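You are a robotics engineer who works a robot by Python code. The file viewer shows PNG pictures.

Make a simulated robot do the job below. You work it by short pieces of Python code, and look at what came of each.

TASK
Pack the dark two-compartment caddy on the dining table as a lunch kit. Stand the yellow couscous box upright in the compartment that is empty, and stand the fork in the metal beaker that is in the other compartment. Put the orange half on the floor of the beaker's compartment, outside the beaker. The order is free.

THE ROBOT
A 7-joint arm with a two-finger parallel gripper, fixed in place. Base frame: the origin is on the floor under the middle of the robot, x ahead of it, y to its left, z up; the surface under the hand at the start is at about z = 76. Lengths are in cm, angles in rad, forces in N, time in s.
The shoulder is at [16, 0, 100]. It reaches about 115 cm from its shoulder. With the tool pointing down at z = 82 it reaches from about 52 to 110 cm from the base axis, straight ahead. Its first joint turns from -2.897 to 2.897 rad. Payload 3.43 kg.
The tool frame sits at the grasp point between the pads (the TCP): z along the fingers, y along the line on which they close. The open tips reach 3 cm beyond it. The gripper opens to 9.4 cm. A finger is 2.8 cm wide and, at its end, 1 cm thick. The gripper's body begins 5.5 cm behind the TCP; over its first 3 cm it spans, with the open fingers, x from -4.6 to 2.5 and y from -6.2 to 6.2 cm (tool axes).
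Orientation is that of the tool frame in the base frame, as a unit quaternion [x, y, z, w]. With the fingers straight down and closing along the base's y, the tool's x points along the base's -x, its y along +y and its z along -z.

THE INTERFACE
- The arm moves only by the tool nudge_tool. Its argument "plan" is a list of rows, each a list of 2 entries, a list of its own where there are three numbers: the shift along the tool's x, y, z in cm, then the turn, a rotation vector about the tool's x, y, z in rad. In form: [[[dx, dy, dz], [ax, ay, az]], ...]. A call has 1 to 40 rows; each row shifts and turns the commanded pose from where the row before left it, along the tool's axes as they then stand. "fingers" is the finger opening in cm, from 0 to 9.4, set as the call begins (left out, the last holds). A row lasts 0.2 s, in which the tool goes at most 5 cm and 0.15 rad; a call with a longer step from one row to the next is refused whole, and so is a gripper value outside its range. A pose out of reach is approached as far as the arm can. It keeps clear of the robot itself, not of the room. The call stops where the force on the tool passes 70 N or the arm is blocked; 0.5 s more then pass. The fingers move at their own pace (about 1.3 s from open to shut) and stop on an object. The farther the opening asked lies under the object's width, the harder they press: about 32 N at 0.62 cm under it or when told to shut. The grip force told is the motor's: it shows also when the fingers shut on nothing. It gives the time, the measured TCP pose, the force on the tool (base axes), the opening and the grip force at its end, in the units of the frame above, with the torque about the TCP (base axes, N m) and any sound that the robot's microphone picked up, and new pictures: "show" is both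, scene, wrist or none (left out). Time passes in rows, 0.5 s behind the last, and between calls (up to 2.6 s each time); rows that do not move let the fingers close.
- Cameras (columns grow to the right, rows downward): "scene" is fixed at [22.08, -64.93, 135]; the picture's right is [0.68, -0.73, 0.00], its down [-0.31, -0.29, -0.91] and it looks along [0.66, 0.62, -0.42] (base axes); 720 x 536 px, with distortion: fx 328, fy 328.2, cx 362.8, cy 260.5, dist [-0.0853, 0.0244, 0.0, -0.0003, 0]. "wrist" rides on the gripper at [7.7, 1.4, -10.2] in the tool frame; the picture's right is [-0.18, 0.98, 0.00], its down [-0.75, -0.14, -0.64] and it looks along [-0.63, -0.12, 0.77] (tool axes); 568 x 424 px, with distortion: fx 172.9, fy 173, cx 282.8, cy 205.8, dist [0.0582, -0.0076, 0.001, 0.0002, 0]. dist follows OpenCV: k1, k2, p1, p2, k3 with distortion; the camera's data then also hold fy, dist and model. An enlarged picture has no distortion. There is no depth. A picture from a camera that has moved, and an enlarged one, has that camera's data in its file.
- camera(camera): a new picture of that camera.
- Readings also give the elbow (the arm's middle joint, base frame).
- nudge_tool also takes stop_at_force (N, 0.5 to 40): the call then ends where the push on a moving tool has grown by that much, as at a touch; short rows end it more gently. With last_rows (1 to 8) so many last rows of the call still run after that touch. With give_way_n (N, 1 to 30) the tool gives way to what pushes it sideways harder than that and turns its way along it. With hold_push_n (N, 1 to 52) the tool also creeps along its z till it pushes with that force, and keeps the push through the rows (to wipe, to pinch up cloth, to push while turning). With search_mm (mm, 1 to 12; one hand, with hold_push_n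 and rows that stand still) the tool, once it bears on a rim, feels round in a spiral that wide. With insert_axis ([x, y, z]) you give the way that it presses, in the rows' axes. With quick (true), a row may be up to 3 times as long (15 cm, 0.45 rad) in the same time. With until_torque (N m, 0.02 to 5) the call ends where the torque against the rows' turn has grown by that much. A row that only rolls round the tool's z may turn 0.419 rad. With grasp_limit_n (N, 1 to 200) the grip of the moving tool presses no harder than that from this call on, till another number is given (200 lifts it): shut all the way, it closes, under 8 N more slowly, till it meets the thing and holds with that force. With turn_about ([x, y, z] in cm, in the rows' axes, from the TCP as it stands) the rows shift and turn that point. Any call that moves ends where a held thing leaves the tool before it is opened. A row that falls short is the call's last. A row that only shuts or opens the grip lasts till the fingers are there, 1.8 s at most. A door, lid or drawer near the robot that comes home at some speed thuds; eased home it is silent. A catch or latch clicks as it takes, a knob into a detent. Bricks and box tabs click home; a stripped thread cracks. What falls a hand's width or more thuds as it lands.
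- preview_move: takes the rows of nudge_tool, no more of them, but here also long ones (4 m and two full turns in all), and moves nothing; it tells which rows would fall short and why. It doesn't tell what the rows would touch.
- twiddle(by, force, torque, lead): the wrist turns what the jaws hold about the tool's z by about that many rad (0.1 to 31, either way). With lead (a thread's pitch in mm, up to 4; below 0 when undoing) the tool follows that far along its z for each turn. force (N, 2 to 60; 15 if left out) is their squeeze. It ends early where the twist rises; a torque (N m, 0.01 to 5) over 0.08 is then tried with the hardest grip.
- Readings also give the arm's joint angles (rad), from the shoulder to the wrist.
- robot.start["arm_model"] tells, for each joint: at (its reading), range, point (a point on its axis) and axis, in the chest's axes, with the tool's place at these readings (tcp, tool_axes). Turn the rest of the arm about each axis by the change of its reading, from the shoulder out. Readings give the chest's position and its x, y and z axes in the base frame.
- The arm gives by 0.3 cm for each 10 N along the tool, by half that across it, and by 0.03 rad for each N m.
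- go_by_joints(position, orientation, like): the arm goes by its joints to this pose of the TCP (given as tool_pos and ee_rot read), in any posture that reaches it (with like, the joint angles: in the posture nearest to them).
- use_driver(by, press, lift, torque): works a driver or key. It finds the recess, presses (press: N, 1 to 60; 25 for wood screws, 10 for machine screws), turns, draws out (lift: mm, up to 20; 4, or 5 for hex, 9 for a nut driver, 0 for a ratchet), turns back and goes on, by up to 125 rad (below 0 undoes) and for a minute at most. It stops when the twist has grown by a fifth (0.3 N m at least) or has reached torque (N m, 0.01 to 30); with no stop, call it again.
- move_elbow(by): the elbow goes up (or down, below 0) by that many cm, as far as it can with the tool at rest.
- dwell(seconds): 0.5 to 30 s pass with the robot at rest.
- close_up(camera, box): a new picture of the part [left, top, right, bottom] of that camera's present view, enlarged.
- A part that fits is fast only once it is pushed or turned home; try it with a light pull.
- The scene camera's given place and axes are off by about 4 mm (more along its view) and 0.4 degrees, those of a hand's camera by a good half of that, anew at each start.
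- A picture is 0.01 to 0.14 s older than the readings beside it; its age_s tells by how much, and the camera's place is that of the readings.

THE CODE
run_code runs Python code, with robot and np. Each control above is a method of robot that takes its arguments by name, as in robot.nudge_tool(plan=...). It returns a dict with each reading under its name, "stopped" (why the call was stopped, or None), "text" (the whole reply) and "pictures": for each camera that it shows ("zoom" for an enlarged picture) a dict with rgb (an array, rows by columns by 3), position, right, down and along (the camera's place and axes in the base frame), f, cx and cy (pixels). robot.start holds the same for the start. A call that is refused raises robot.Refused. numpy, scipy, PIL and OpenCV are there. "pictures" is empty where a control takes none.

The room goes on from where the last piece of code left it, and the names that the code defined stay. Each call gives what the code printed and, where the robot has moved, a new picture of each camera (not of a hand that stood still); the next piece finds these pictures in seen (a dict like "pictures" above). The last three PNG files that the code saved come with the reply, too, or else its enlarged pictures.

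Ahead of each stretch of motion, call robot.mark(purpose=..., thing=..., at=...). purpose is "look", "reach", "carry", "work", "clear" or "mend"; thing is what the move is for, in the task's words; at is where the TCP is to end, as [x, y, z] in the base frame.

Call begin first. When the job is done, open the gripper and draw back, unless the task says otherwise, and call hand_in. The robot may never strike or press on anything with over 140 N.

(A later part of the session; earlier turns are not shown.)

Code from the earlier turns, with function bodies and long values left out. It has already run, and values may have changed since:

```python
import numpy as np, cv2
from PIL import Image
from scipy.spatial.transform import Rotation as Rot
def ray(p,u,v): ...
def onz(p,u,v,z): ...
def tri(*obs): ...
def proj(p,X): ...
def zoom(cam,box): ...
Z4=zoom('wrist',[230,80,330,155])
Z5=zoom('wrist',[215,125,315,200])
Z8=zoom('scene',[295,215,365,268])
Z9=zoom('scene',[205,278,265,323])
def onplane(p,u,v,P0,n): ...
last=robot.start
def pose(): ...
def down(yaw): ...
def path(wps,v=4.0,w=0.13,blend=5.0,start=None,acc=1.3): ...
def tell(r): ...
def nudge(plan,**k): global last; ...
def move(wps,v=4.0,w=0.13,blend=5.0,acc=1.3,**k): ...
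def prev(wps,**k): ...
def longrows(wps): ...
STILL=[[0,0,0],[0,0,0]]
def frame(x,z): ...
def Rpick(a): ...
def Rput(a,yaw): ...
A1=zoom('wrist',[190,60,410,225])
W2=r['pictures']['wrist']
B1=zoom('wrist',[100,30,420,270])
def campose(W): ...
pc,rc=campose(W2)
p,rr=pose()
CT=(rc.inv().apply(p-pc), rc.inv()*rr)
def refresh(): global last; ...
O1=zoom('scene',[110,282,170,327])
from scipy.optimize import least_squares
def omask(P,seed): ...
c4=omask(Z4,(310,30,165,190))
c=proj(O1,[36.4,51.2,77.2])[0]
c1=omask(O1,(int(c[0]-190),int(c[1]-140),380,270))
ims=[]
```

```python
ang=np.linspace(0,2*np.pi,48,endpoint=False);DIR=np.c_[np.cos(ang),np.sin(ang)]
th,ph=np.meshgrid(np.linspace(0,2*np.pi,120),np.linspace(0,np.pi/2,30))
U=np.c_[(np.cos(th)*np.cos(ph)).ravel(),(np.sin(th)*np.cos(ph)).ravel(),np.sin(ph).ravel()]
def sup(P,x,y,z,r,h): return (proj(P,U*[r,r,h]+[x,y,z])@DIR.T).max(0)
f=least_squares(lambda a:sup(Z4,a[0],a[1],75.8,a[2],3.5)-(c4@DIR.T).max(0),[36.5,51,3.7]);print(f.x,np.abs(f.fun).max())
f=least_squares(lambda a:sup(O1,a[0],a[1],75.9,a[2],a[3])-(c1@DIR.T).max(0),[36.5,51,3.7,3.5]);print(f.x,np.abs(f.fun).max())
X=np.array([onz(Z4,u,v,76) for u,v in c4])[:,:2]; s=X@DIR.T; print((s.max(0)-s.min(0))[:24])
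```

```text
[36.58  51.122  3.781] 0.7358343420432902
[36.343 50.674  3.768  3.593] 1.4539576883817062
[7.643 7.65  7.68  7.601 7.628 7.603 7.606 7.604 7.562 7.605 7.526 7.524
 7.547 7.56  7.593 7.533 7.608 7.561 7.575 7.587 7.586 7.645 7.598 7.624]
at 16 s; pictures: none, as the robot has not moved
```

```python
robot.mark(purpose='clear',thing='yellow couscous box',at=[81,33.7,101])
r=nudge([STILL],fingers=7.0)
r=move([([81,33.7,101],down(-1))],show='wrist'); W3=r['pictures']['wrist']
robot.mark(purpose='reach',thing='orange half',at=[36.55,51.1,79.0])
r=move([([68,37,102],down(15)),([38,50.6,97],down(85)),([36.55,51.1,91],down(89)),([36.55,51.1,85],None)],fingers=9.4,show='wrist'); W4=r['pictures']['wrist']
Image.fromarray(W3['rgb']).save('w3.png')
C1=zoom('wrist',[190,70,390,220]); Image.fromarray(C1['rgb']).save('c1.png')
C2=zoom('scene',[95,250,195,325]); Image.fromarray(C2['rgb']).save('c2.png')
```

```text
{'stopped': None, 't': 16.6, 'tool_pos': [80.97, 33.64, 88.83], 'ee_rot': [0.009, 1.0, 0.0, -0.001], 'ft_force': [0.3, 0.0, 0.4], 'torque': [-0.04, -0.02, 0.01], 'width': 6.98, 'finger_force': 0.0, 'joint angles': [-0.562, 0.731, -0.129, 1.534, 0.112, 0.885, 0.41], 'elbow': [47.21, 18.92, 134.18]}
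  > mean force: [-0.16, -0.03, -0.6]
  > joints allow a turn about the tool's z of: [3.142, -4.189]
7 rows
{'stopped': None, 't': 18.5, 'tool_pos': [80.9, 33.63, 100.78], 'ee_rot': [0.009, 1.0, 0.0, 0.0], 'ft_force': [-0.1, 0.3, 0.5], 'torque': [0.0, -0.04, 0.01], 'width': 6.98, 'finger_force': 0.0, 'joint angles': [-0.567, 0.613, -0.136, 1.447, 0.089, 1.089, 0.429], 'elbow': [43.28, 16.78, 138.28]}
  > joints allow a turn about the tool's z of: [3.142, -4.189]
20 rows
{'stopped': None, 't': 23.3, 'tool_pos': [36.49, 50.87, 85.07], 'ee_rot': [-0.703, 0.711, -0.001, 0.001], 'ft_force': [0.1, -0.5, -0.4], 'torque': [0.0, -0.02, 0.02], 'width': 9.38, 'finger_force': 0.0, 'joint angles': [-0.99, 0.527, 0.246, 2.08, -0.243, 0.56, -0.15], 'elbow': [31.31, 24.35, 140.79]}
  > joints allow a turn about the tool's z of: [4.363, -3.665]
at 23 s; pictures: scene, wrist, w3.png, c1.png, c2.png
```

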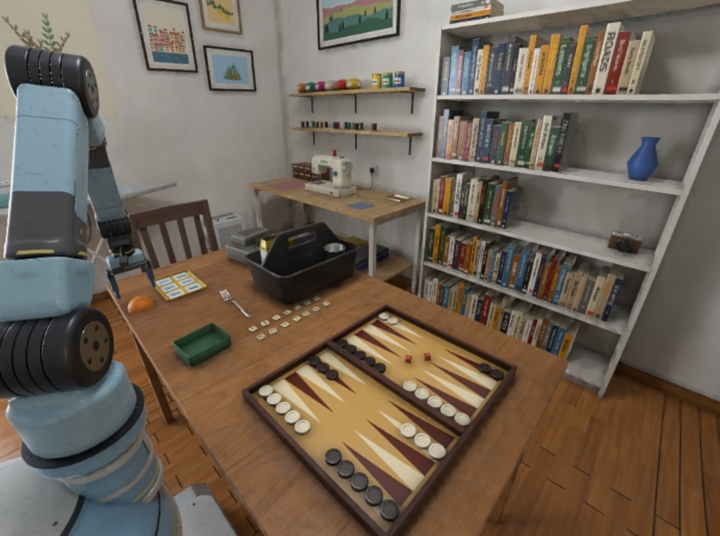

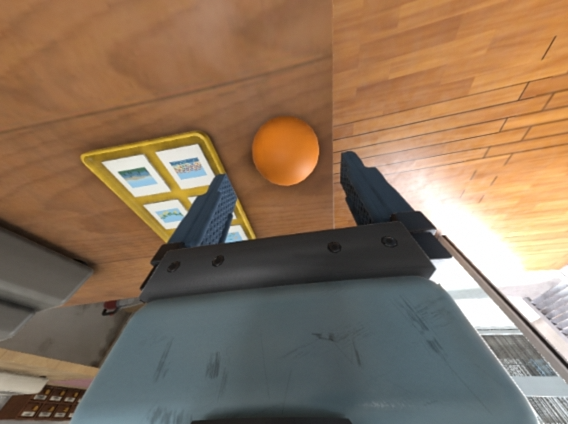

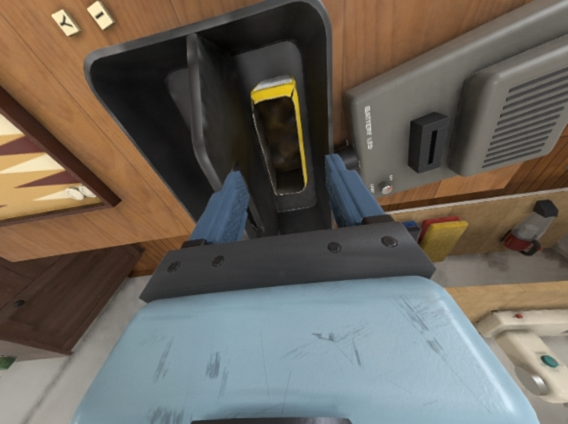

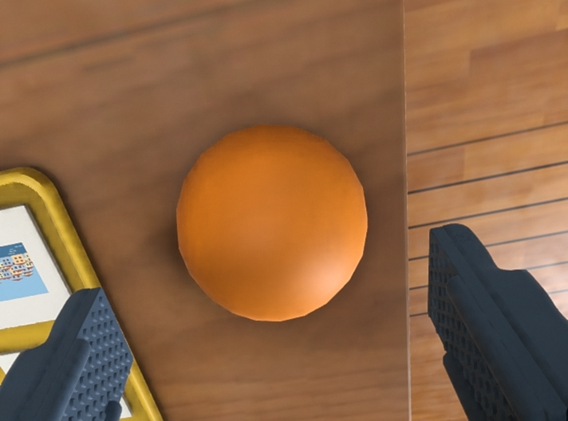

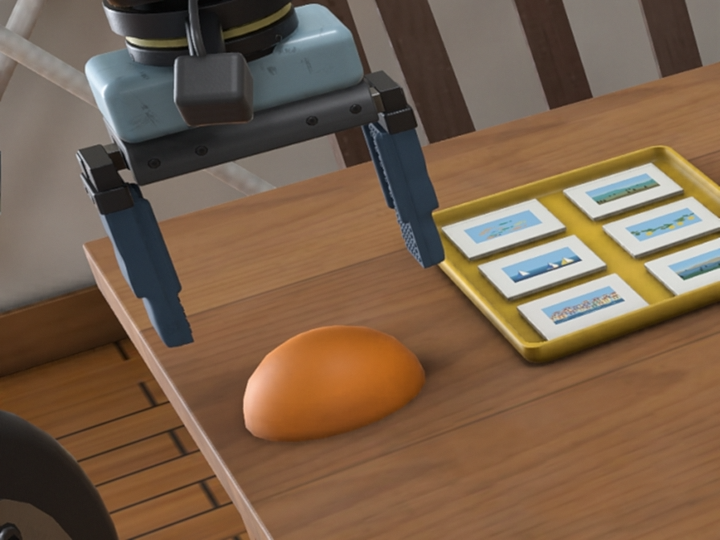

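```python
cc=omask(C1,(165,112,215,220))
f=least_squares(lambda a:np.r_[sup(C1,a[0],a[1],a[2],a[3],3.65)-(cc@DIR.T).max(0),sup(Z4,a[0]+a[4],a[1]+a[5],a[2],a[3],3.65)-(c4@DIR.T).max(0),a[4]*10,a[5]*10],[36.5,51,75.8,3.7,0,0]);print(f.x,np.abs(f.fun).max())
f=least_squares(lambda a:sup(C1,a[0],a[1],75.8,a[2],3.65)-(cc@DIR.T).max(0),[36.5,51,3.7]);print(f.x,np.abs(f.fun).max())
p,rr=pose()
for n,u,v,y in [('Ltip',101,288,-4.7),('Ltip2',133,355,-4.7),('Rtip',430,229,4.7),('Rtip2',428,311,4.7)]:
    X=onplane(C1,u,v,p+rr.apply([0,0,3]),rr.apply([0,0,1]));print(n,rr.inv().apply(X-p))
print(onz(C1,55,185,76.8),onz(C1,160,415,76.8),onz(C1,405,200,75.8))
print(tri((C1,101,288),(C2,424,268)),tri((C1,430,229),(C2,193,342)))
```

```text
[36.397 51.08  76.068  3.762  0.129  0.027] 1.2890476544475291
[36.417 51.198  3.82 ] 1.2939051550744693
Ltip [ 1.344 -4.831  3.   ]
Ltip2 [-1.211 -4.762  3.   ]
Rtip [1.411 4.794 3.   ]
Rtip2 [-1.267  4.798  3.   ]
[43.779 47.688 76.8  ] [43.793 59.473 76.8  ] [31.082 51.12  75.8  ]
(array([41.41, 49.63, 81.71]), [0.07, 0.07]) (array([31.66, 49.63, 81.76]), [0.05, 0.05])
at 23 s; pictures: none, as the robot has not moved
```

```python
r=move([([36.42,51.12,79.8],down(89))],v=2)
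p,rr=pose()
d=rr.inv().apply(np.array([36.42,51.12,78.85])-p)/6
r=nudge([[d.tolist(),[0,0,0]]]*6,stop_at_force=4)
C3=zoom('scene',[105,275,175,328]);C4=zoom('wrist',[190,90,390,240])
```

```text
5 rows
{'stopped': None, 't': 24.7, 'tool_pos': [36.53, 51.13, 79.78], 'ee_rot': [-0.7, 0.714, -0.002, 0.0], 'ft_force': [0.6, 0.0, -0.2], 'torque': [0.0, 0.0, 0.02], 'width': 9.38, 'finger_force': 0.1, 'joint angles': [-1.025, 0.621, 0.204, 2.084, -0.278, 0.464, -0.11], 'elbow': [32.04, 28.13, 138.32]}
  > joints allow a turn about the tool's z of: [4.363, -3.665]
{'stopped': "stopped in row 6: the force on the tool changed by as much as was asked; the commanded pose now lies on the row's line, as far along as the tool got", 't': 26.6, 'tool_pos': [36.4, 51.08, 78.88], 'ee_rot': [-0.7, 0.714, -0.002, -0.001], 'ft_force': [-0.4, 0.4, 1.2], 'torque': [-0.02, 0.06, 0.04], 'width': 9.38, 'finger_force': 0.0, 'joint angles': [-1.028, 0.632, 0.202, 2.086, -0.281, 0.452, -0.106], 'elbow': [32.29, 28.43, 137.78]}
  > joints allow a turn about the tool's z of: [4.363, -3.665]
  > stopped in row 6: the force on the tool changed by as much as was asked; the commanded pose now lies on the row's line, as far along as the tool got
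at 27 s; pictures: scene, wrist, 040_zoom.png, 041_zoom.png
```

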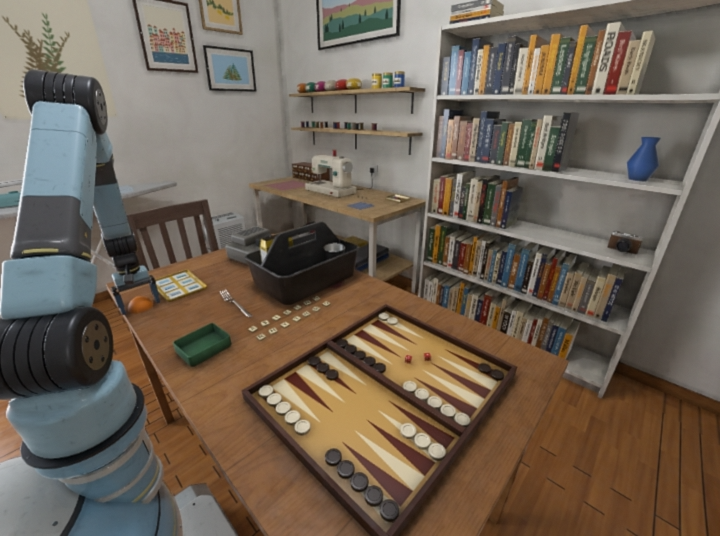

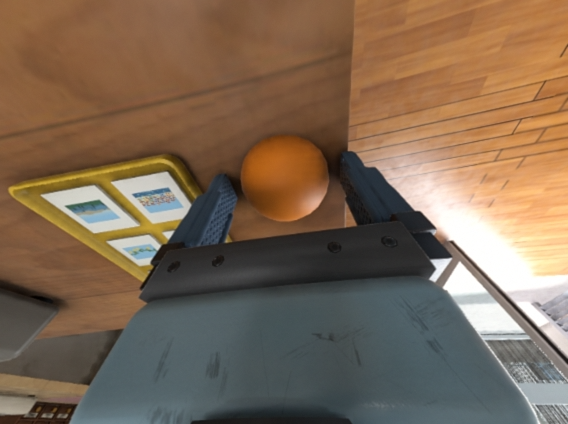

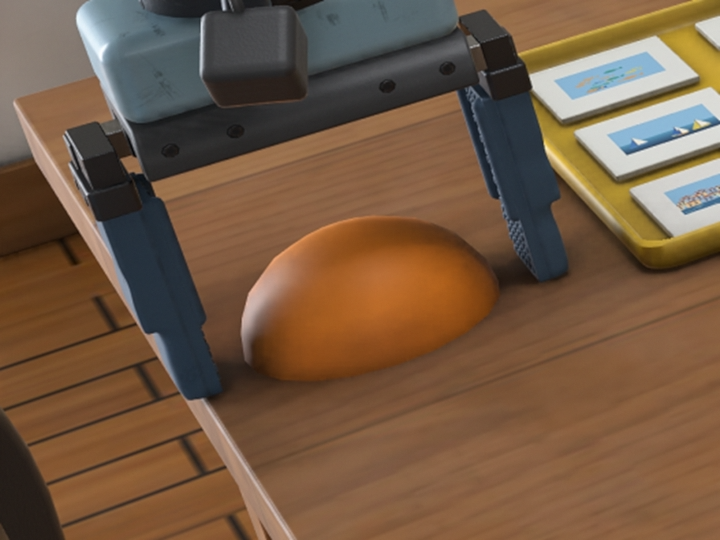

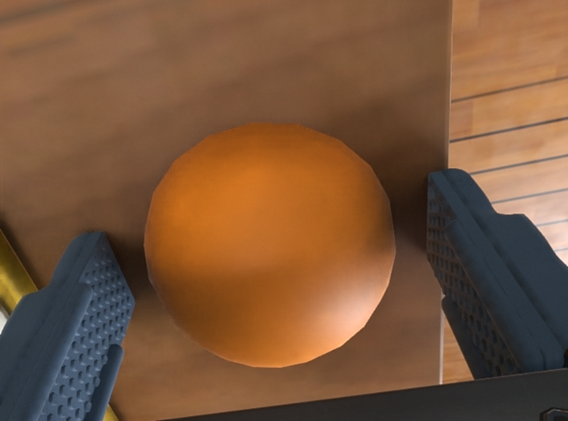

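```python
r=nudge([[[0,0,-0.04],[0,0,0]]]+[STILL]*4,fingers=0,grasp_limit_n=14)
C5=zoom('wrist',[190,90,390,240])
```

```text
{'stopped': None, 't': 28.8, 'tool_pos': [36.46, 51.05, 79.03], 'ee_rot': [-0.701, 0.713, -0.001, 0.0], 'ft_force': [-0.1, -0.1, 0.3], 'torque': [0.01, 0.05, 0.03], 'width': 7.48, 'finger_force': 12.1, 'joint angles': [-1.025, 0.632, 0.204, 2.086, -0.281, 0.449, -0.108], 'elbow': [32.27, 28.5, 137.8]}
  > mean force: [0.12, -0.02, 0.48]
  > joints allow a turn about the tool's z of: [4.363, -3.665]
at 29 s; pictures: scene, wrist, 044_zoom.png
```

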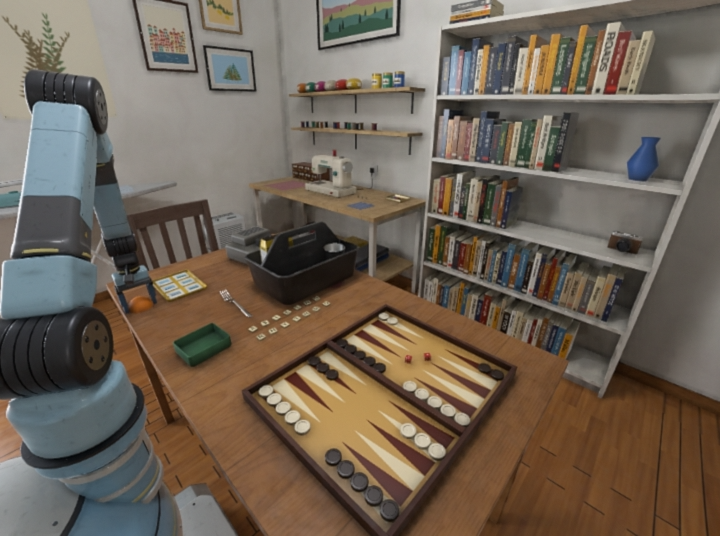

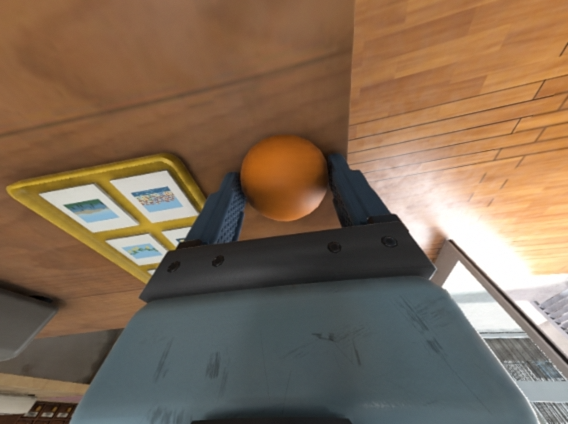

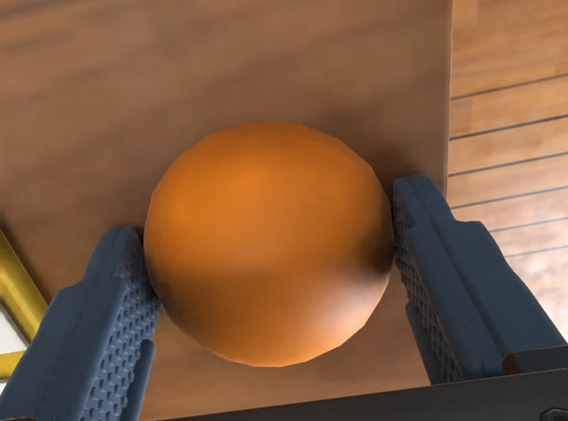

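```python
robot.mark(purpose='carry',thing='orange half',at=[79,20.4,79.3])
r=move([([36.7,50.9,85],down(89)),([52,32,92],None),([66,20.6,94],None),([79,20.4,93.5],None)],v=3.6,acc=0.9,show='wrist'); W5=r['pictures']['wrist']
D1=zoom('wrist',[20,90,260,270])
D2=zoom('scene',[235,180,385,310])
```

```text
22 rows
{'stopped': None, 't': 33.7, 'tool_pos': [78.9, 20.45, 93.5], 'ee_rot': [-0.701, 0.713, -0.001, 0.001], 'ft_force': [-0.3, 1.1, -0.7], 'torque': [0.01, 0.0, 0.0], 'width': 7.48, 'finger_force': 12.4, 'joint angles': [-0.155, 0.567, 0.215, 1.731, -0.152, 0.857, -1.115], 'elbow': [45.95, 5.6, 139.56]}
  > joints allow a turn about the tool's z of: [5.061, -2.618]
at 34 s; pictures: scene, wrist, 047_zoom.png, 048_zoom.png
```

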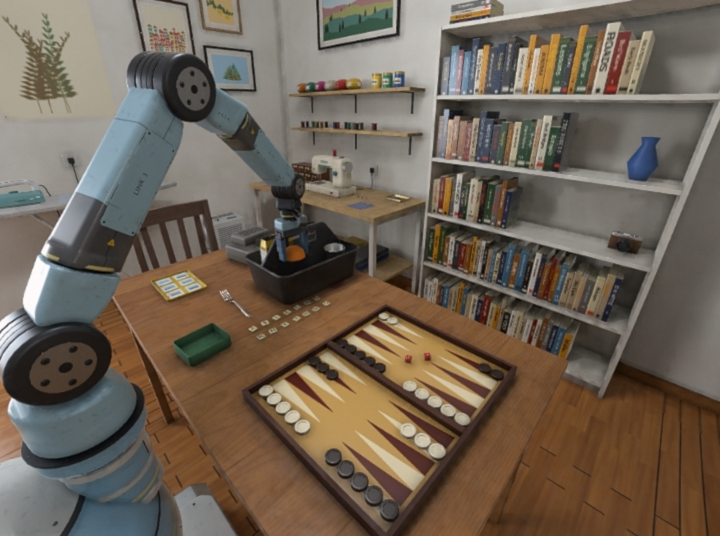

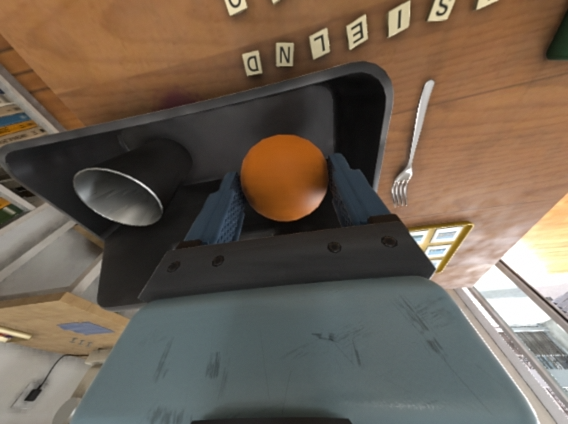

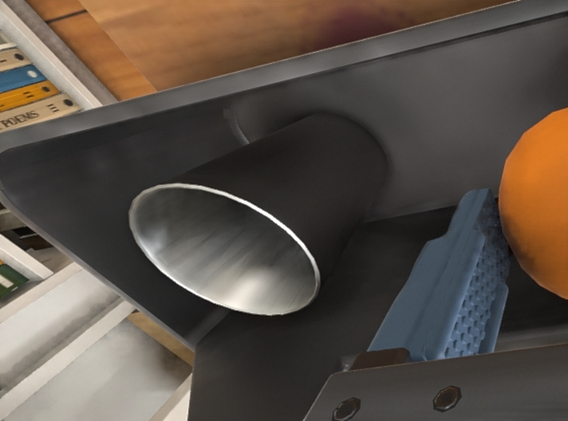

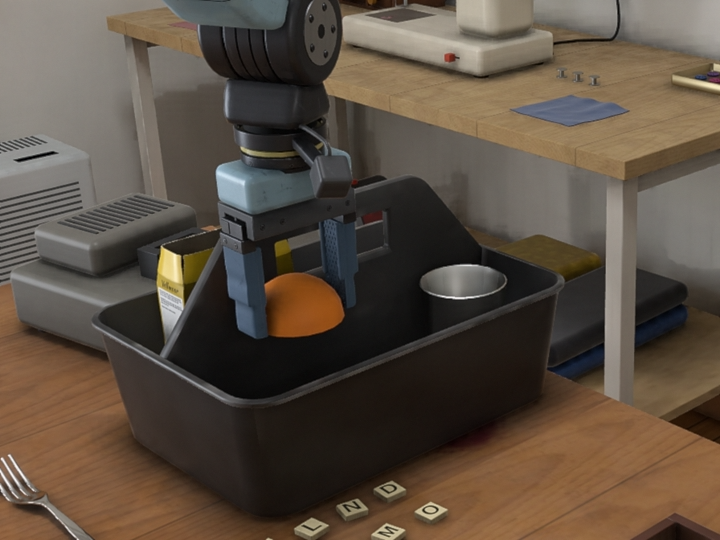

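```python
from scipy.spatial import cKDTree
tt=np.linspace(0,2*np.pi,2000)
def circ(a): return np.c_[a[0]+a[3]*np.cos(tt),a[1]+a[3]*np.sin(tt),np.full_like(tt,a[2])]
pD=np.array([(130,212),(140,193),(175,184),(225,194),(275,219),(310,256),(320,285),(305,308),(268,316),(220,304),(170,277),(140,245)])
pS=np.array([(296,336),(330,303),(410,290),(480,302),(512,328),(480,359),(400,373),(330,364)])
f=least_squares(lambda a:np.r_[cKDTree(proj(D1,circ(a))).query(pD)[0],0.3*cKDTree(proj(Z8,circ(a))).query(pS)[0]],[97.5,20.5,87.5,3.8],diff_step=1e-4);print(f.x,f.fun)
for n,P,u,v,z in [('div floor',D1,370,221,76.25),('div floor',D1,450,207,76.25),('bk base',D1,388,165,76.25),('bk base',D1,325,112,76.25),('bk base',D1,365,130,76.25),('rim in',D1,400,55,87),('rim in',D1,100,128,87),('rim in',W5,330,79,87),('floor end',W5,333,120,76.25),('rim end',W5,382,130,87),('divfar',D1,196,345,87)]:
    print(n,onz(P,u,v,z))
D3=zoom('wrist',[330,70,520,215])
```

```text
[98.953 21.895 86.722  4.283] [0.045 1.411 0.334 0.822 0.24  1.301 0.211 0.666 1.564 0.042 0.263 0.465
 0.05  1.579 2.176 3.424 2.973 0.026 0.702 0.941]
div floor [98.7   26.626 76.25 ]
div floor [91.953 26.699 76.25 ]
bk base [94.812 22.558 76.25 ]
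bk base [96.909 18.298 76.25 ]
bk base [95.003 19.917 76.25 ]
rim in [85.252 14.778 87.   ]
rim in [98.684 14.807 87.   ]
rim in [74.052 14.649 87.   ]
floor end [71.588 20.776 76.25 ]
rim end [69.559 19.379 87.   ]
divfar [106.034  27.313  87.   ]
at 34 s; pictures: 050_zoom.png
```

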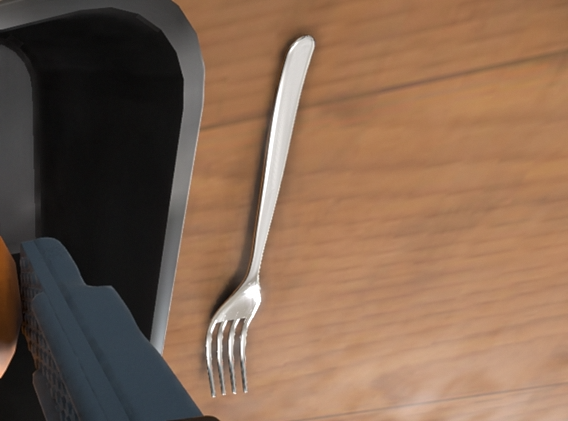

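```python
r=move([([79,20.5,80.4],down(89.5))],v=2.0,acc=0.8,show='wrist'); W6=r['pictures']['wrist']
if r['stopped'] is None and np.linalg.norm(r['ft_force'])<4:
    r=nudge([[[0,0,0.15],[0,0,0]]]*10,stop_at_force=3.5)
E1=zoom('scene',[235,190,385,310])
```

```text
10 rows
{'stopped': None, 't': 36.2, 'tool_pos': [79.25, 20.45, 80.35], 'ee_rot': [-0.704, 0.711, 0.001, -0.001], 'ft_force': [0.0, 0.9, -0.5], 'torque': [-0.01, -0.01, 0.01], 'width': 7.48, 'finger_force': 12.0, 'joint angles': [-0.18, 0.744, 0.183, 1.77, -0.206, 0.648, -1.08], 'elbow': [52.12, 7.06, 133.92]}
  > joints allow a turn about the tool's z of: [5.061, -2.618]
{'stopped': "stopped in row 8: the force on the tool changed by as much as was asked; the commanded pose now lies on the row's line, as far along as the tool got", 't': 38.3, 'tool_pos': [78.93, 20.5, 79.38], 'ee_rot': [-0.704, 0.711, 0.001, -0.001], 'ft_force': [-0.7, -0.7, -1.7], 'torque': [0.02, -0.03, 0.05], 'width': 7.48, 'finger_force': 12.5, 'joint angles': [-0.183, 0.756, 0.18, 1.773, -0.209, 0.632, -1.077], 'elbow': [52.42, 7.62, 133.31]}
  > joints allow a turn about the tool's z of: [5.061, -2.618]
  > stopped in row 8: the force on the tool changed by as much as was asked; the commanded pose now lies on the row's line, as far along as the tool got
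at 38 s; pictures: scene, wrist, 053_zoom.png
```

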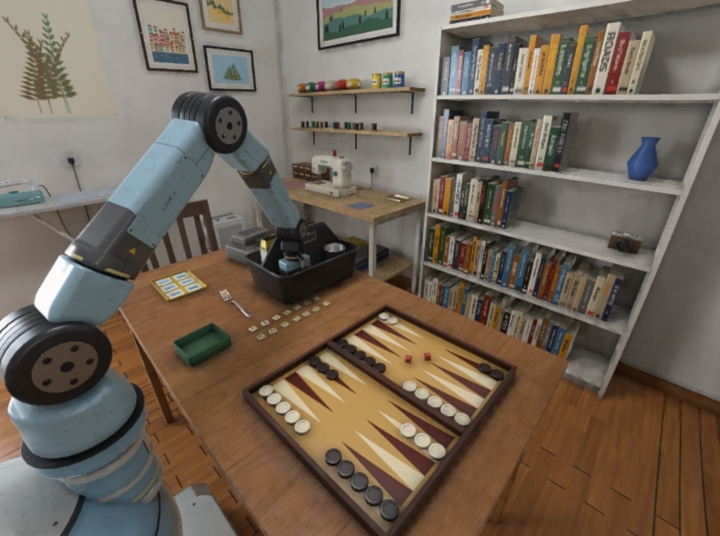

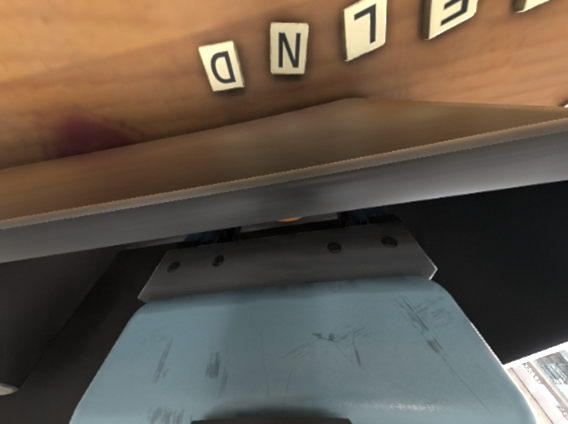

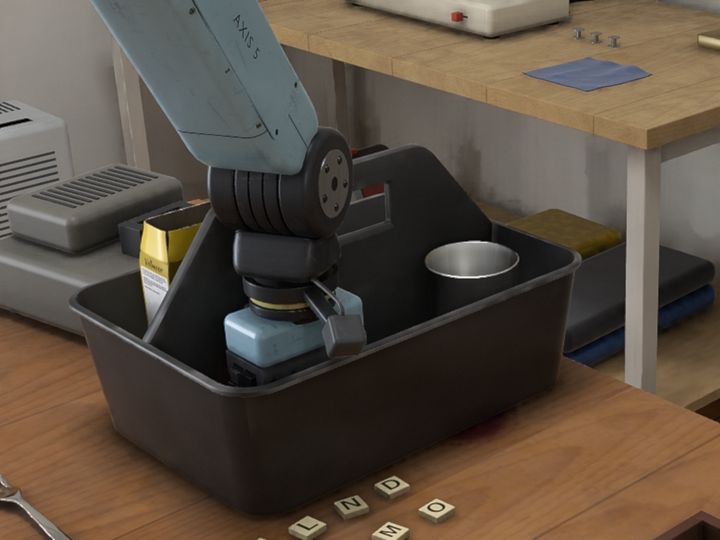

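```python
print('end',tri((D3,308,36),(A1,179,401),(Z9,553,459)))
print('tine a',tri((A1,351,304),(Z9,187,162),(Z5,335,290),(D3,246,392)))
print('tine d',tri((A1,362,319),(Z9,249,139),(Z5,341,312),(D3,213,396)))
print('root',tri((Z5,274,301),(D3,231,320),(Z9,296,262)))
def line_at_y(P,pts,z,y):
    X=np.array([onz(P,u,v,z) for u,v in pts]);o=np.argsort(X[:,1]);return np.interp(y,X[o,1],X[o,0])
pd=[(303,42),(290,90),(279,140),(269,195),(260,245),(254,275),(246,298),(232,320)]
pz=[(92,329),(130,324.5),(170,320),(210,315),(228,313),(250,306),(274,301)]
for y in (21,23,25,27,28,29,30,31,32,33):
    zs=np.linspace(75.5,78,51);e=[line_at_y(D3,pd,z,y)-line_at_y(Z5,pz,z,y) for z in zs];i=np.argmin(np.abs(e));print(y,zs[i].round(2),line_at_y(D3,pd,zs[i],y).round(2))
for a,b in [((289,50),(314,50)),((272,110),(299,110)),((261,195),(279,195)),((252,255),(265,255)),((248,275),(260,275)),((228,298),(261,298)),((210,322),(250,322))]:
    A=onz(D3,*a,76.7);B=onz(D3,*b,76.7);print(A,B)
F1=zoom('scene',[212,282,260,322])
```

```text
end (array([59.92, 18.73, 76.15]), [0.27, 0.37, 0.39])
tine a (array([59.13, 38.23, 77.9 ]), [0.21, 0.4, 0.24, 0.34])
tine d (array([61.04, 38.27, 77.81]), [0.19, 0.35, 0.2, 0.3])
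root (array([60.  , 33.53, 76.08]), [0.4, 0.28, 0.44])
21 76.6 60.08
23 76.75 60.09
25 76.95 60.04
27 77.2 60.03
28 77.3 60.0
29 77.4 60.0
30 77.5 60.01
31 77.35 59.97
32 77.1 59.97
33 76.85 60.07
[60.642 19.14  76.7  ] [59.571 19.359 76.7  ]
[60.737 21.515 76.7  ] [59.504 21.767 76.7  ]
[60.237 25.611 76.7  ] [59.329 25.796 76.7  ]
[59.882 29.043 76.7  ] [59.175 29.188 76.7  ]
[59.807 30.3   76.7  ] [59.136 30.437 76.7  ]
[60.605 31.65  76.7  ] [58.7  32.04 76.7 ]
[61.322 33.191 76.7  ] [58.933 33.68  76.7  ]
at 38 s; pictures: 055_zoom.png
```

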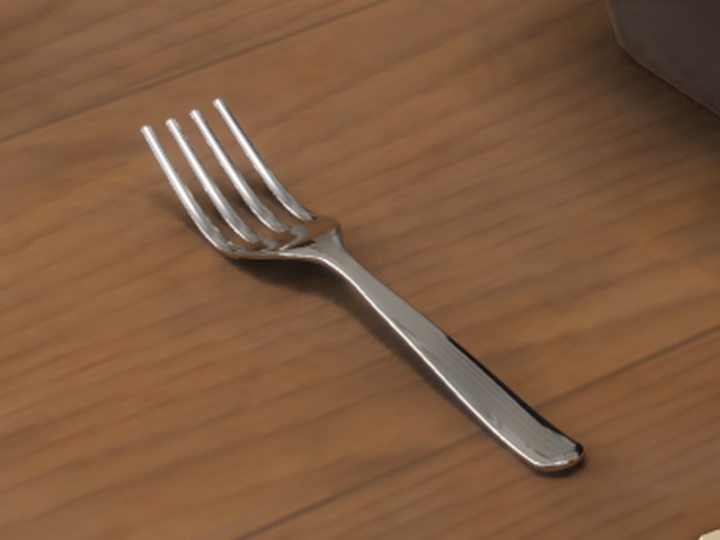

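```python
a=np.radians(28); RP=frame([0,-np.cos(a),np.sin(a)],[0,-np.sin(a),-np.cos(a)]); PP=np.array([60.05,30.45,79.38])
robot.mark(purpose='clear',thing='orange half',at=[79,20.4,93])
r=nudge([STILL],fingers=9.0)
r=move([([79,20.4,93],down(89.5))],v=3.5,show='wrist'); W7=r['pictures']['wrist']
robot.mark(purpose='reach',thing='fork',at=PP.tolist())
zt=RP.apply([0,0,1])
r=move([([65,21,94],Rot.from_euler('x',-6,degrees=True)*down(90)),([60.05,30,90],RP),(PP-4.5*zt,RP)],fingers=3.5,show='wrist'); W8=r['pictures']['wrist']
Image.fromarray(W7['rgb']).save('w7.png')
G1=zoom('wrist',[160,20,420,240]); Image.fromarray(G1['rgb']).save('g1.png')
G2=zoom('scene',[180,245,290,328]); Image.fromarray(G2['rgb']).save('g2.png')
```

```text
{'stopped': None, 't': 39.1, 'tool_pos': [79.07, 20.55, 79.49], 'ee_rot': [-0.704, 0.71, 0.001, -0.001], 'ft_force': [-0.6, -0.2, 1.3], 'torque': [0.01, -0.02, 0.02], 'width': 8.99, 'finger_force': 0.0, 'joint angles': [-0.182, 0.757, 0.18, 1.772, -0.209, 0.632, -1.077], 'elbow': [52.42, 7.62, 133.31]}
  > mean force: [-0.42, 0.17, 0.58]
  > joints allow a turn about the tool's z of: [5.061, -2.618]
7 rows
{'stopped': None, 't': 40.8, 'tool_pos': [78.92, 20.26, 92.85], 'ee_rot': [-0.704, 0.71, 0.001, -0.001], 'ft_force': [-1.2, -0.2, 0.8], 'torque': [0.01, -0.03, 0.02], 'width': 9.0, 'finger_force': 0.0, 'joint angles': [-0.141, 0.574, 0.234, 1.735, -0.168, 0.853, -1.112], 'elbow': [45.94, 5.3, 139.6]}
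  > joints allow a turn about the tool's z of: [5.061, -2.618]
12 rows
{'stopped': None, 't': 43.7, 'tool_pos': [60.14, 32.68, 83.24], 'ee_rot': [-0.685, 0.687, -0.17, -0.173], 'ft_force': [-0.3, -0.5, -0.1], 'torque': [-0.02, 0.02, 0.0], 'width': 3.79, 'finger_force': 0.0, 'joint angles': [-0.663, 0.665, 0.131, 1.92, -0.506, 0.991, -0.414], 'elbow': [42.34, 21.59, 136.62]}
  > joints allow a turn about the tool's z of: [4.887, -3.142]
at 44 s; pictures: scene, wrist, w7.png, g1.png, g2.png
```

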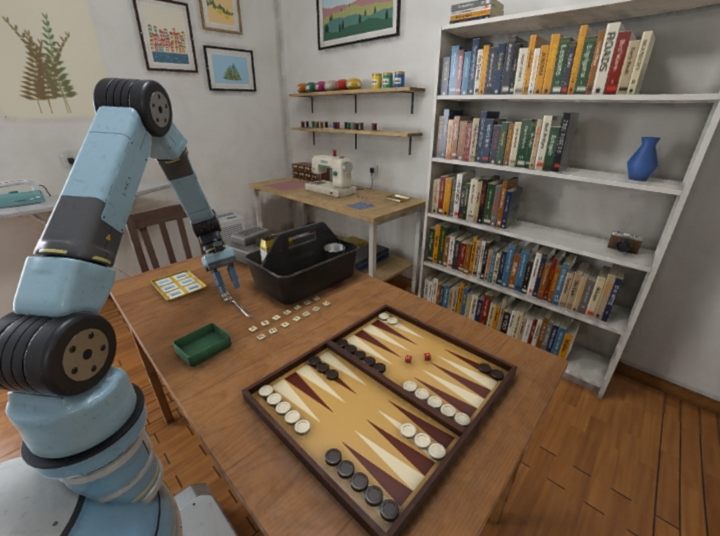

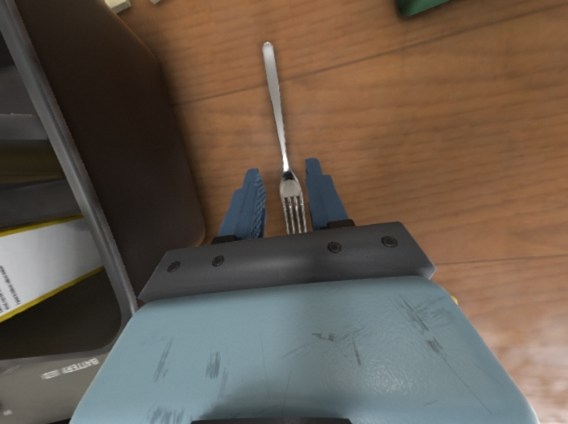

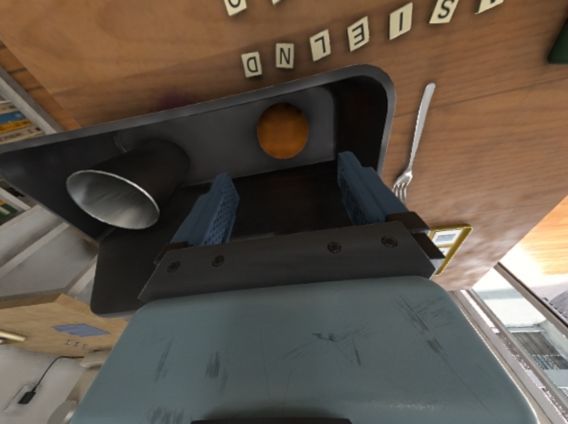

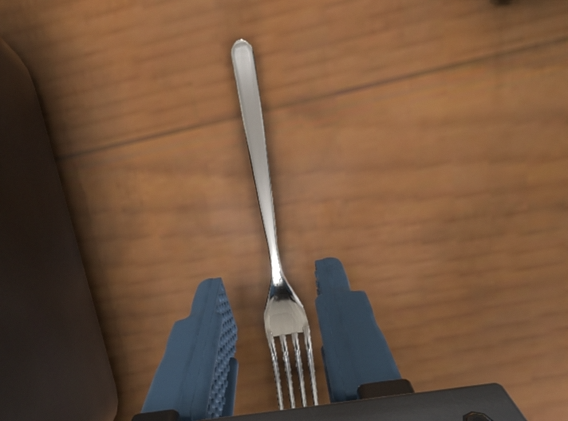

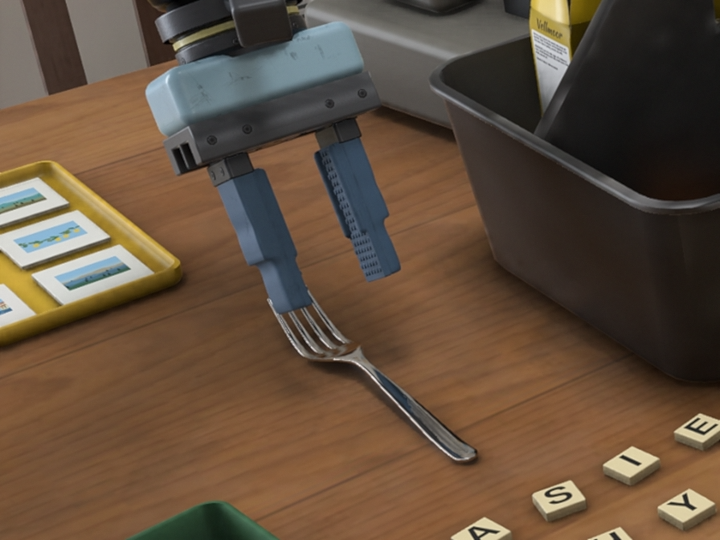

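```python
for n,u,v,z in [('end',241,39,76.15),('h',253,130,76.5),('h',267,210,76.9),('neck',277,275,77.1),('nl',272,275,77.1),('nr',282,275,77.1),('nl',266,240,77.0),('nr',277,240,77.0),('flare',280,290,77),('root',287,334,76.2)]:
    print(n,onz(G1,u,v,z))
print(tri((G1,277,278),(G2,362,358)),tri((G1,277,278),(D3,254,275)),tri((G1,277,278),(Z5,220,314.5)),tri((G1,241,39),(G2,470,459)))
def RPut(pitch,yaw):
    a=np.radians(pitch);y=np.radians(yaw);return frame([0,0,-1],[np.cos(a)*np.cos(y),np.cos(a)*np.sin(y),-np.sin(a)])
print(robot.preview_move(plan=longrows([(PP,RP),(PP+[0,0,8],RP),([66,20,104],RPut(45,-30)),([84,15,104],RPut(35,20)),([97.5,20.5,102],RPut(36,30)),([99,21.5,88.8],RPut(44,30))]))['text'])
```

```text
end [59.947 18.721 76.15 ]
h [60.054 22.943 76.5  ]
h [59.971 26.915 76.9  ]
neck [59.982 30.261 77.1  ]
nl [60.246 30.217 77.1  ]
nr [59.718 30.306 77.1  ]
nl [60.268 28.387 77.   ]
nr [59.696 28.489 77.   ]
flare [59.957 31.069 77.   ]
root [60.01  33.631 76.2  ]
(array([60.17, 30.37, 76.48]), [0.13, 0.13]) (array([59.87, 30.26, 77.1 ]), [0.21, 0.21]) (array([59.81, 30.2 , 78.1 ]), [0.25, 0.25]) (array([59.9 , 18.59, 75.88]), [0.06, 0.06])
every row is in reach
at 44 s; pictures: scene, wrist
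```

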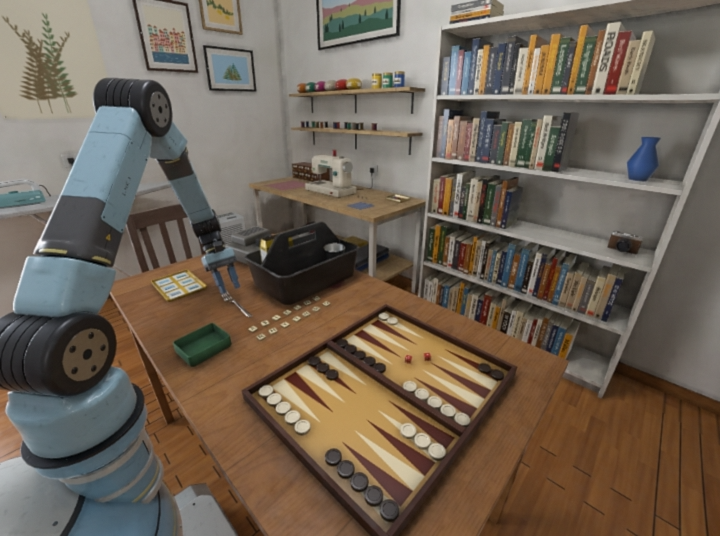

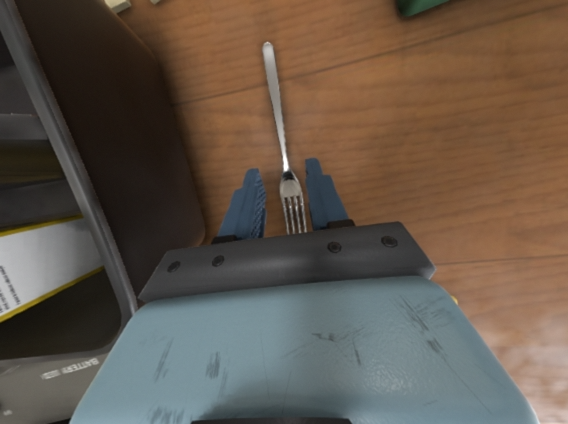

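```python
PP=np.array([60.0,30.15,79.3])
r=move([(PP,RP)],v=1.2,acc=0.35,stop_at_force=4)
r=nudge([STILL],fingers=0,grasp_limit_n=25)
H1=zoom('wrist',[160,20,420,240]);H2=zoom('scene',[200,265,280,325])
```

```text
8 rows
{'stopped': None, 't': 46.2, 'tool_pos': [60.2, 30.04, 79.36], 'ee_rot': [0.689, -0.684, 0.172, 0.168], 'ft_force': [-0.9, -0.2, -0.1], 'torque': [-0.05, 0.01, -0.02], 'width': 3.5, 'finger_force': 0.0, 'joint angles': [-0.653, 0.703, 0.103, 1.974, -0.555, 0.888, -0.386], 'elbow': [43.84, 21.95, 135.27]}
  > joints allow a turn about the tool's z of: [4.887, -3.142]
{'stopped': None, 't': 47.6, 'tool_pos': [60.07, 30.15, 79.35], 'ee_rot': [0.688, -0.685, 0.171, 0.169], 'ft_force': [0.3, -0.2, 0.0], 'torque': [-0.03, -0.01, -0.01], 'width': 0.73, 'finger_force': 24.2, 'joint angles': [-0.653, 0.705, 0.105, 1.972, -0.553, 0.892, -0.389], 'elbow': [43.72, 21.95, 135.14]}
  > mean force: [0.15, -0.28, 0.06]
  > joints allow a turn about the tool's z of: [4.887, -3.142]
at 48 s; pictures: scene, wrist, 066_zoom.png, 067_zoom.png
```

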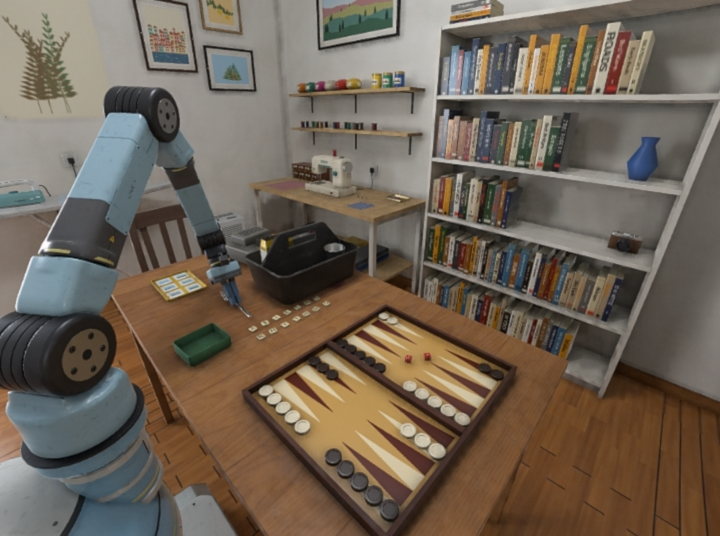

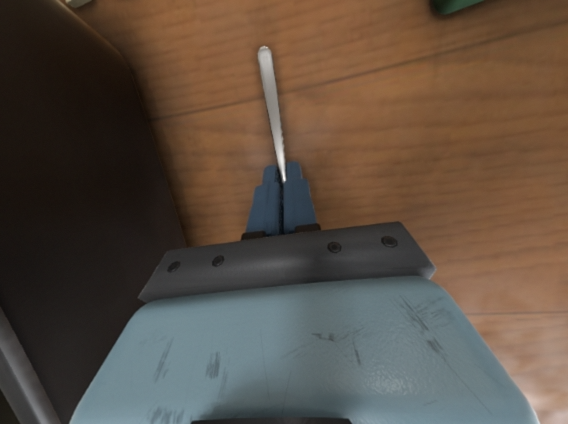

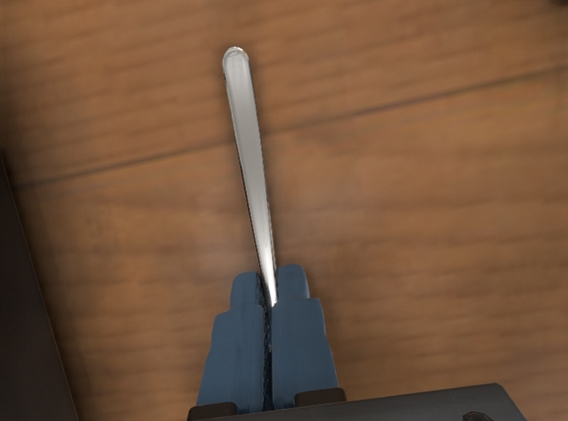

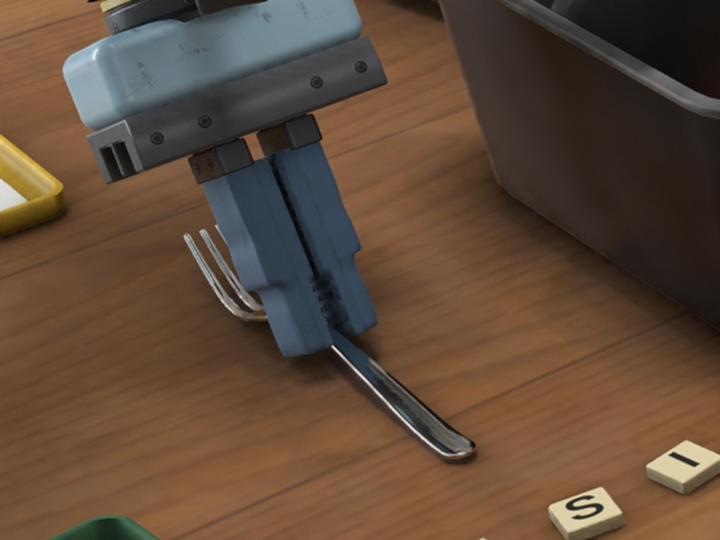

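```python
p,rr=pose()
E=onz(H1,235,47,76.1);print(E,tri((H1,235,47),(H2,465,458)))
FE=rr.inv().apply(E-p);FT=rr.inv().apply(np.array([60.1,38.3,77.6])-p);FR=rr.inv().apply(np.array([60.1,33.6,76.0])-p);FN=rr.inv().apply(np.array([60.07,29,76.7])-p)
print(FE,FT,FR,FN)
p7=np.array([(67,185),(72,174),(90,170),(120,176),(145,191),(159,212),(153,226),(135,229),(105,220),(80,203)])
f=least_squares(lambda a:np.r_[cKDTree(proj(D1,circ(a))).query(pD)[0],cKDTree(proj(W7,circ(a))).query(p7)[0],0.3*cKDTree(proj(Z8,circ(a))).query(pS)[0]],[98.9,21.9,86.7,4.2],diff_step=1e-4);print(f.x)
BK=np.array([98.7,21.6])
def tcp_for(end,R): return np.array(end)-R.apply(FE)
Rpre=RPut(38,30);Ppre=tcp_for([BK[0],BK[1],90],Rpre)
Rfin=RPut(43,30);Pfin=tcp_for([BK[0]+0.7,BK[1],76.5],Rfin)
pts={'end':FE,'tine':FT,'root':FR,'neck':FN,'tipc':[1.4,0,3],'tipc2':[-1.4,0,3],'cam':[8.7,1.4,-9.6],'camy':[9,2.8,-10],'rail1':[-2.5,5.2,-5.5],'rail2':[2.5,5.2,-5.5],'box':[-4.7,4,-6],'wrist':[0,0,-20.5]}
for k,v in pts.items():print(k,Ppre+Rpre.apply(v),Pfin+Rfin.apply(v))
wps=[(p+[0,0,8],RP),([62,24,97],RPut(54,-65)),([72,17,103],RPut(45,-22)),([86,17,104],RPut(39,15)),(Ppre,Rpre)]
rows,ps=path(wps,v=3.8,w=0.14,acc=1.0)
print(len(rows))
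for a_,b_ in ps: print(a_,a_+b_.apply(FE),a_+b_.apply(pts['cam']))
print(robot.preview_move(plan=rows)['text'])
```

```text
[60.079 18.863 76.1  ] (array([60.04, 18.69, 75.75]), [0.08, 0.08])
[8.466 0.051 8.141] [-8.025 -0.066 -2.255] [-4.614 -0.041  1.353] [-0.22  0.01  2.88]
[98.937 21.859 86.736  4.283]
end [98.7 21.6 90. ] [99.4 21.6 76.5]
tine [100.456  22.478 109.395] [102.613  23.32   95.651]
root [101.088  22.872 104.487] [102.872  23.498  90.696]
neck [ 99.761  22.165 100.083] [101.218  22.602  86.44 ]
tipc [98.984 21.705 98.733] [100.342  22.085  85.174]
tipc2 [100.477  22.567 100.94 ] [101.996  23.04   87.222]
cam [ 85.793  15.706 100.738] [87.35  16.201 88.428]
camy [ 84.66   16.668 100.748] [86.22  17.165 88.482]
rail1 [ 92.663  24.06  107.04 ] [94.662 24.81  93.823]
rail2 [ 89.997  22.521 103.1  ] [91.709 23.105 90.166]
box [ 94.095  23.501 109.081] [96.245 24.338 95.773]
wrist [ 83.693  12.877 114.304] [ 86.285  13.969 102.225]
40
[60.07  30.15  80.038] [60.073 18.862 76.792] [58.664 26.932 92.588]
[60.07 30.15 81.71] [60.061 18.86  78.471] [58.666 26.942 94.262]
[60.071 30.148 84.343] [60.035 18.855 81.114] [58.659 26.955 96.898]
[60.099 30.059 87.034] [59.731 18.785 83.76 ] [58.318 26.877 99.545]
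[60.183 29.791 87.913] [58.885 18.65  84.429] [ 57.291  26.674 100.231]
[60.278 29.486 88.392] [57.966 18.612 84.601] [ 56.154  26.58  100.407]
[60.374 29.18  88.872] [57.111 18.695 84.706] [ 55.076  26.632 100.501]
[60.47  28.875 89.351] [56.336 18.889 84.752] [ 54.077  26.822 100.519]
[60.566 28.569 89.83 ] [55.658 19.187 84.747] [ 53.179  27.141 100.47 ]
[60.662 28.264 90.309] [55.093 19.576 84.701] [ 52.401  27.578 100.364]
[60.758 27.959 90.789] [54.651 20.043 84.623] [ 51.76   28.118 100.213]
[60.854 27.653 91.268] [54.345 20.575 84.524] [ 51.268  28.746 100.028]
[60.949 27.348 91.747] [54.181 21.153 84.414] [50.939 29.443 99.822]
[61.045 27.042 92.226] [54.164 21.763 84.306] [50.778 30.191 99.607]
[61.141 26.737 92.706] [54.297 22.387 84.209] [50.792 30.97  99.398]
[61.237 26.431 93.185] [54.578 23.007 84.136] [50.982 31.758 99.206]
[61.333 26.126 93.664] [55.004 23.606 84.096] [51.345 32.537 99.045]
[61.429 25.821 94.143] [55.569 24.166 84.1  ] [51.878 33.284 98.927]
[61.525 25.515 94.623] [56.264 24.671 84.155] [52.571 33.981 98.863]
[61.62  25.21  95.102] [57.078 25.107 84.271] [53.414 34.608 98.863]
[61.716 24.904 95.581] [57.997 25.458 84.454] [54.393 35.147 98.937]
[61.812 24.599 96.06 ] [59.005 25.712 84.71 ] [55.489 35.583 99.092]
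[61.911 24.292 96.541] [60.087 25.856 85.044] [56.684 35.897 99.335]
[62.377 23.779 97.15 ] [61.361 25.541 85.582] [57.705 35.662 99.753]
[63.869 22.692 98.121] [63.056 24.228 86.505] [ 58.074  34.134 100.422]
[65.666 21.434 99.199] [64.913 22.634 87.54 ] [ 58.342  32.036 101.143]
[ 67.463  20.176 100.278] [66.816 21.048 88.583] [ 58.743  29.731 101.852]
[ 69.261  18.918 101.356] [68.762 19.479 89.635] [ 59.306  27.241 102.557]
[ 71.096  17.701 102.406] [70.789 17.982 90.668] [ 60.092  24.631 103.238]
[ 73.451  17.052 103.064] [73.375 17.178 91.32 ] [ 61.598  22.443 103.576]
[ 76.351  17.    103.311] [76.522 17.107 91.567] [ 63.869  20.737 103.54 ]
[ 79.299  17.    103.521] [79.717 17.131 91.784] [ 66.424  19.012 103.462]
[ 82.246  17.    103.732] [82.906 17.189 92.007] [ 69.222  17.25  103.381]
[ 85.242  17.106 103.862] [86.116 17.383 92.152] [ 72.306  15.656 103.24 ]
[ 88.534  17.869 103.489] [89.505 18.248 91.79 ] [ 75.811  15.158 102.723]
[ 91.824  18.971 102.845] [92.819 19.445 91.152] [ 79.342  15.322 102.014]
[ 94.387  19.839 102.337] [95.395 20.388 90.648] [ 82.138  15.48  101.456]
[ 96.219  20.458 101.974] [97.232 21.061 90.288] [ 84.161  15.602 101.057]
[ 97.317  20.83  101.756] [98.333 21.465 90.072] [ 85.384  15.679 100.818]
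[ 97.683  20.954 101.683] [98.7 21.6 90. ] [ 85.793  15.706 100.738]
every row is in reach
at 48 s; pictures: scene, wrist
```

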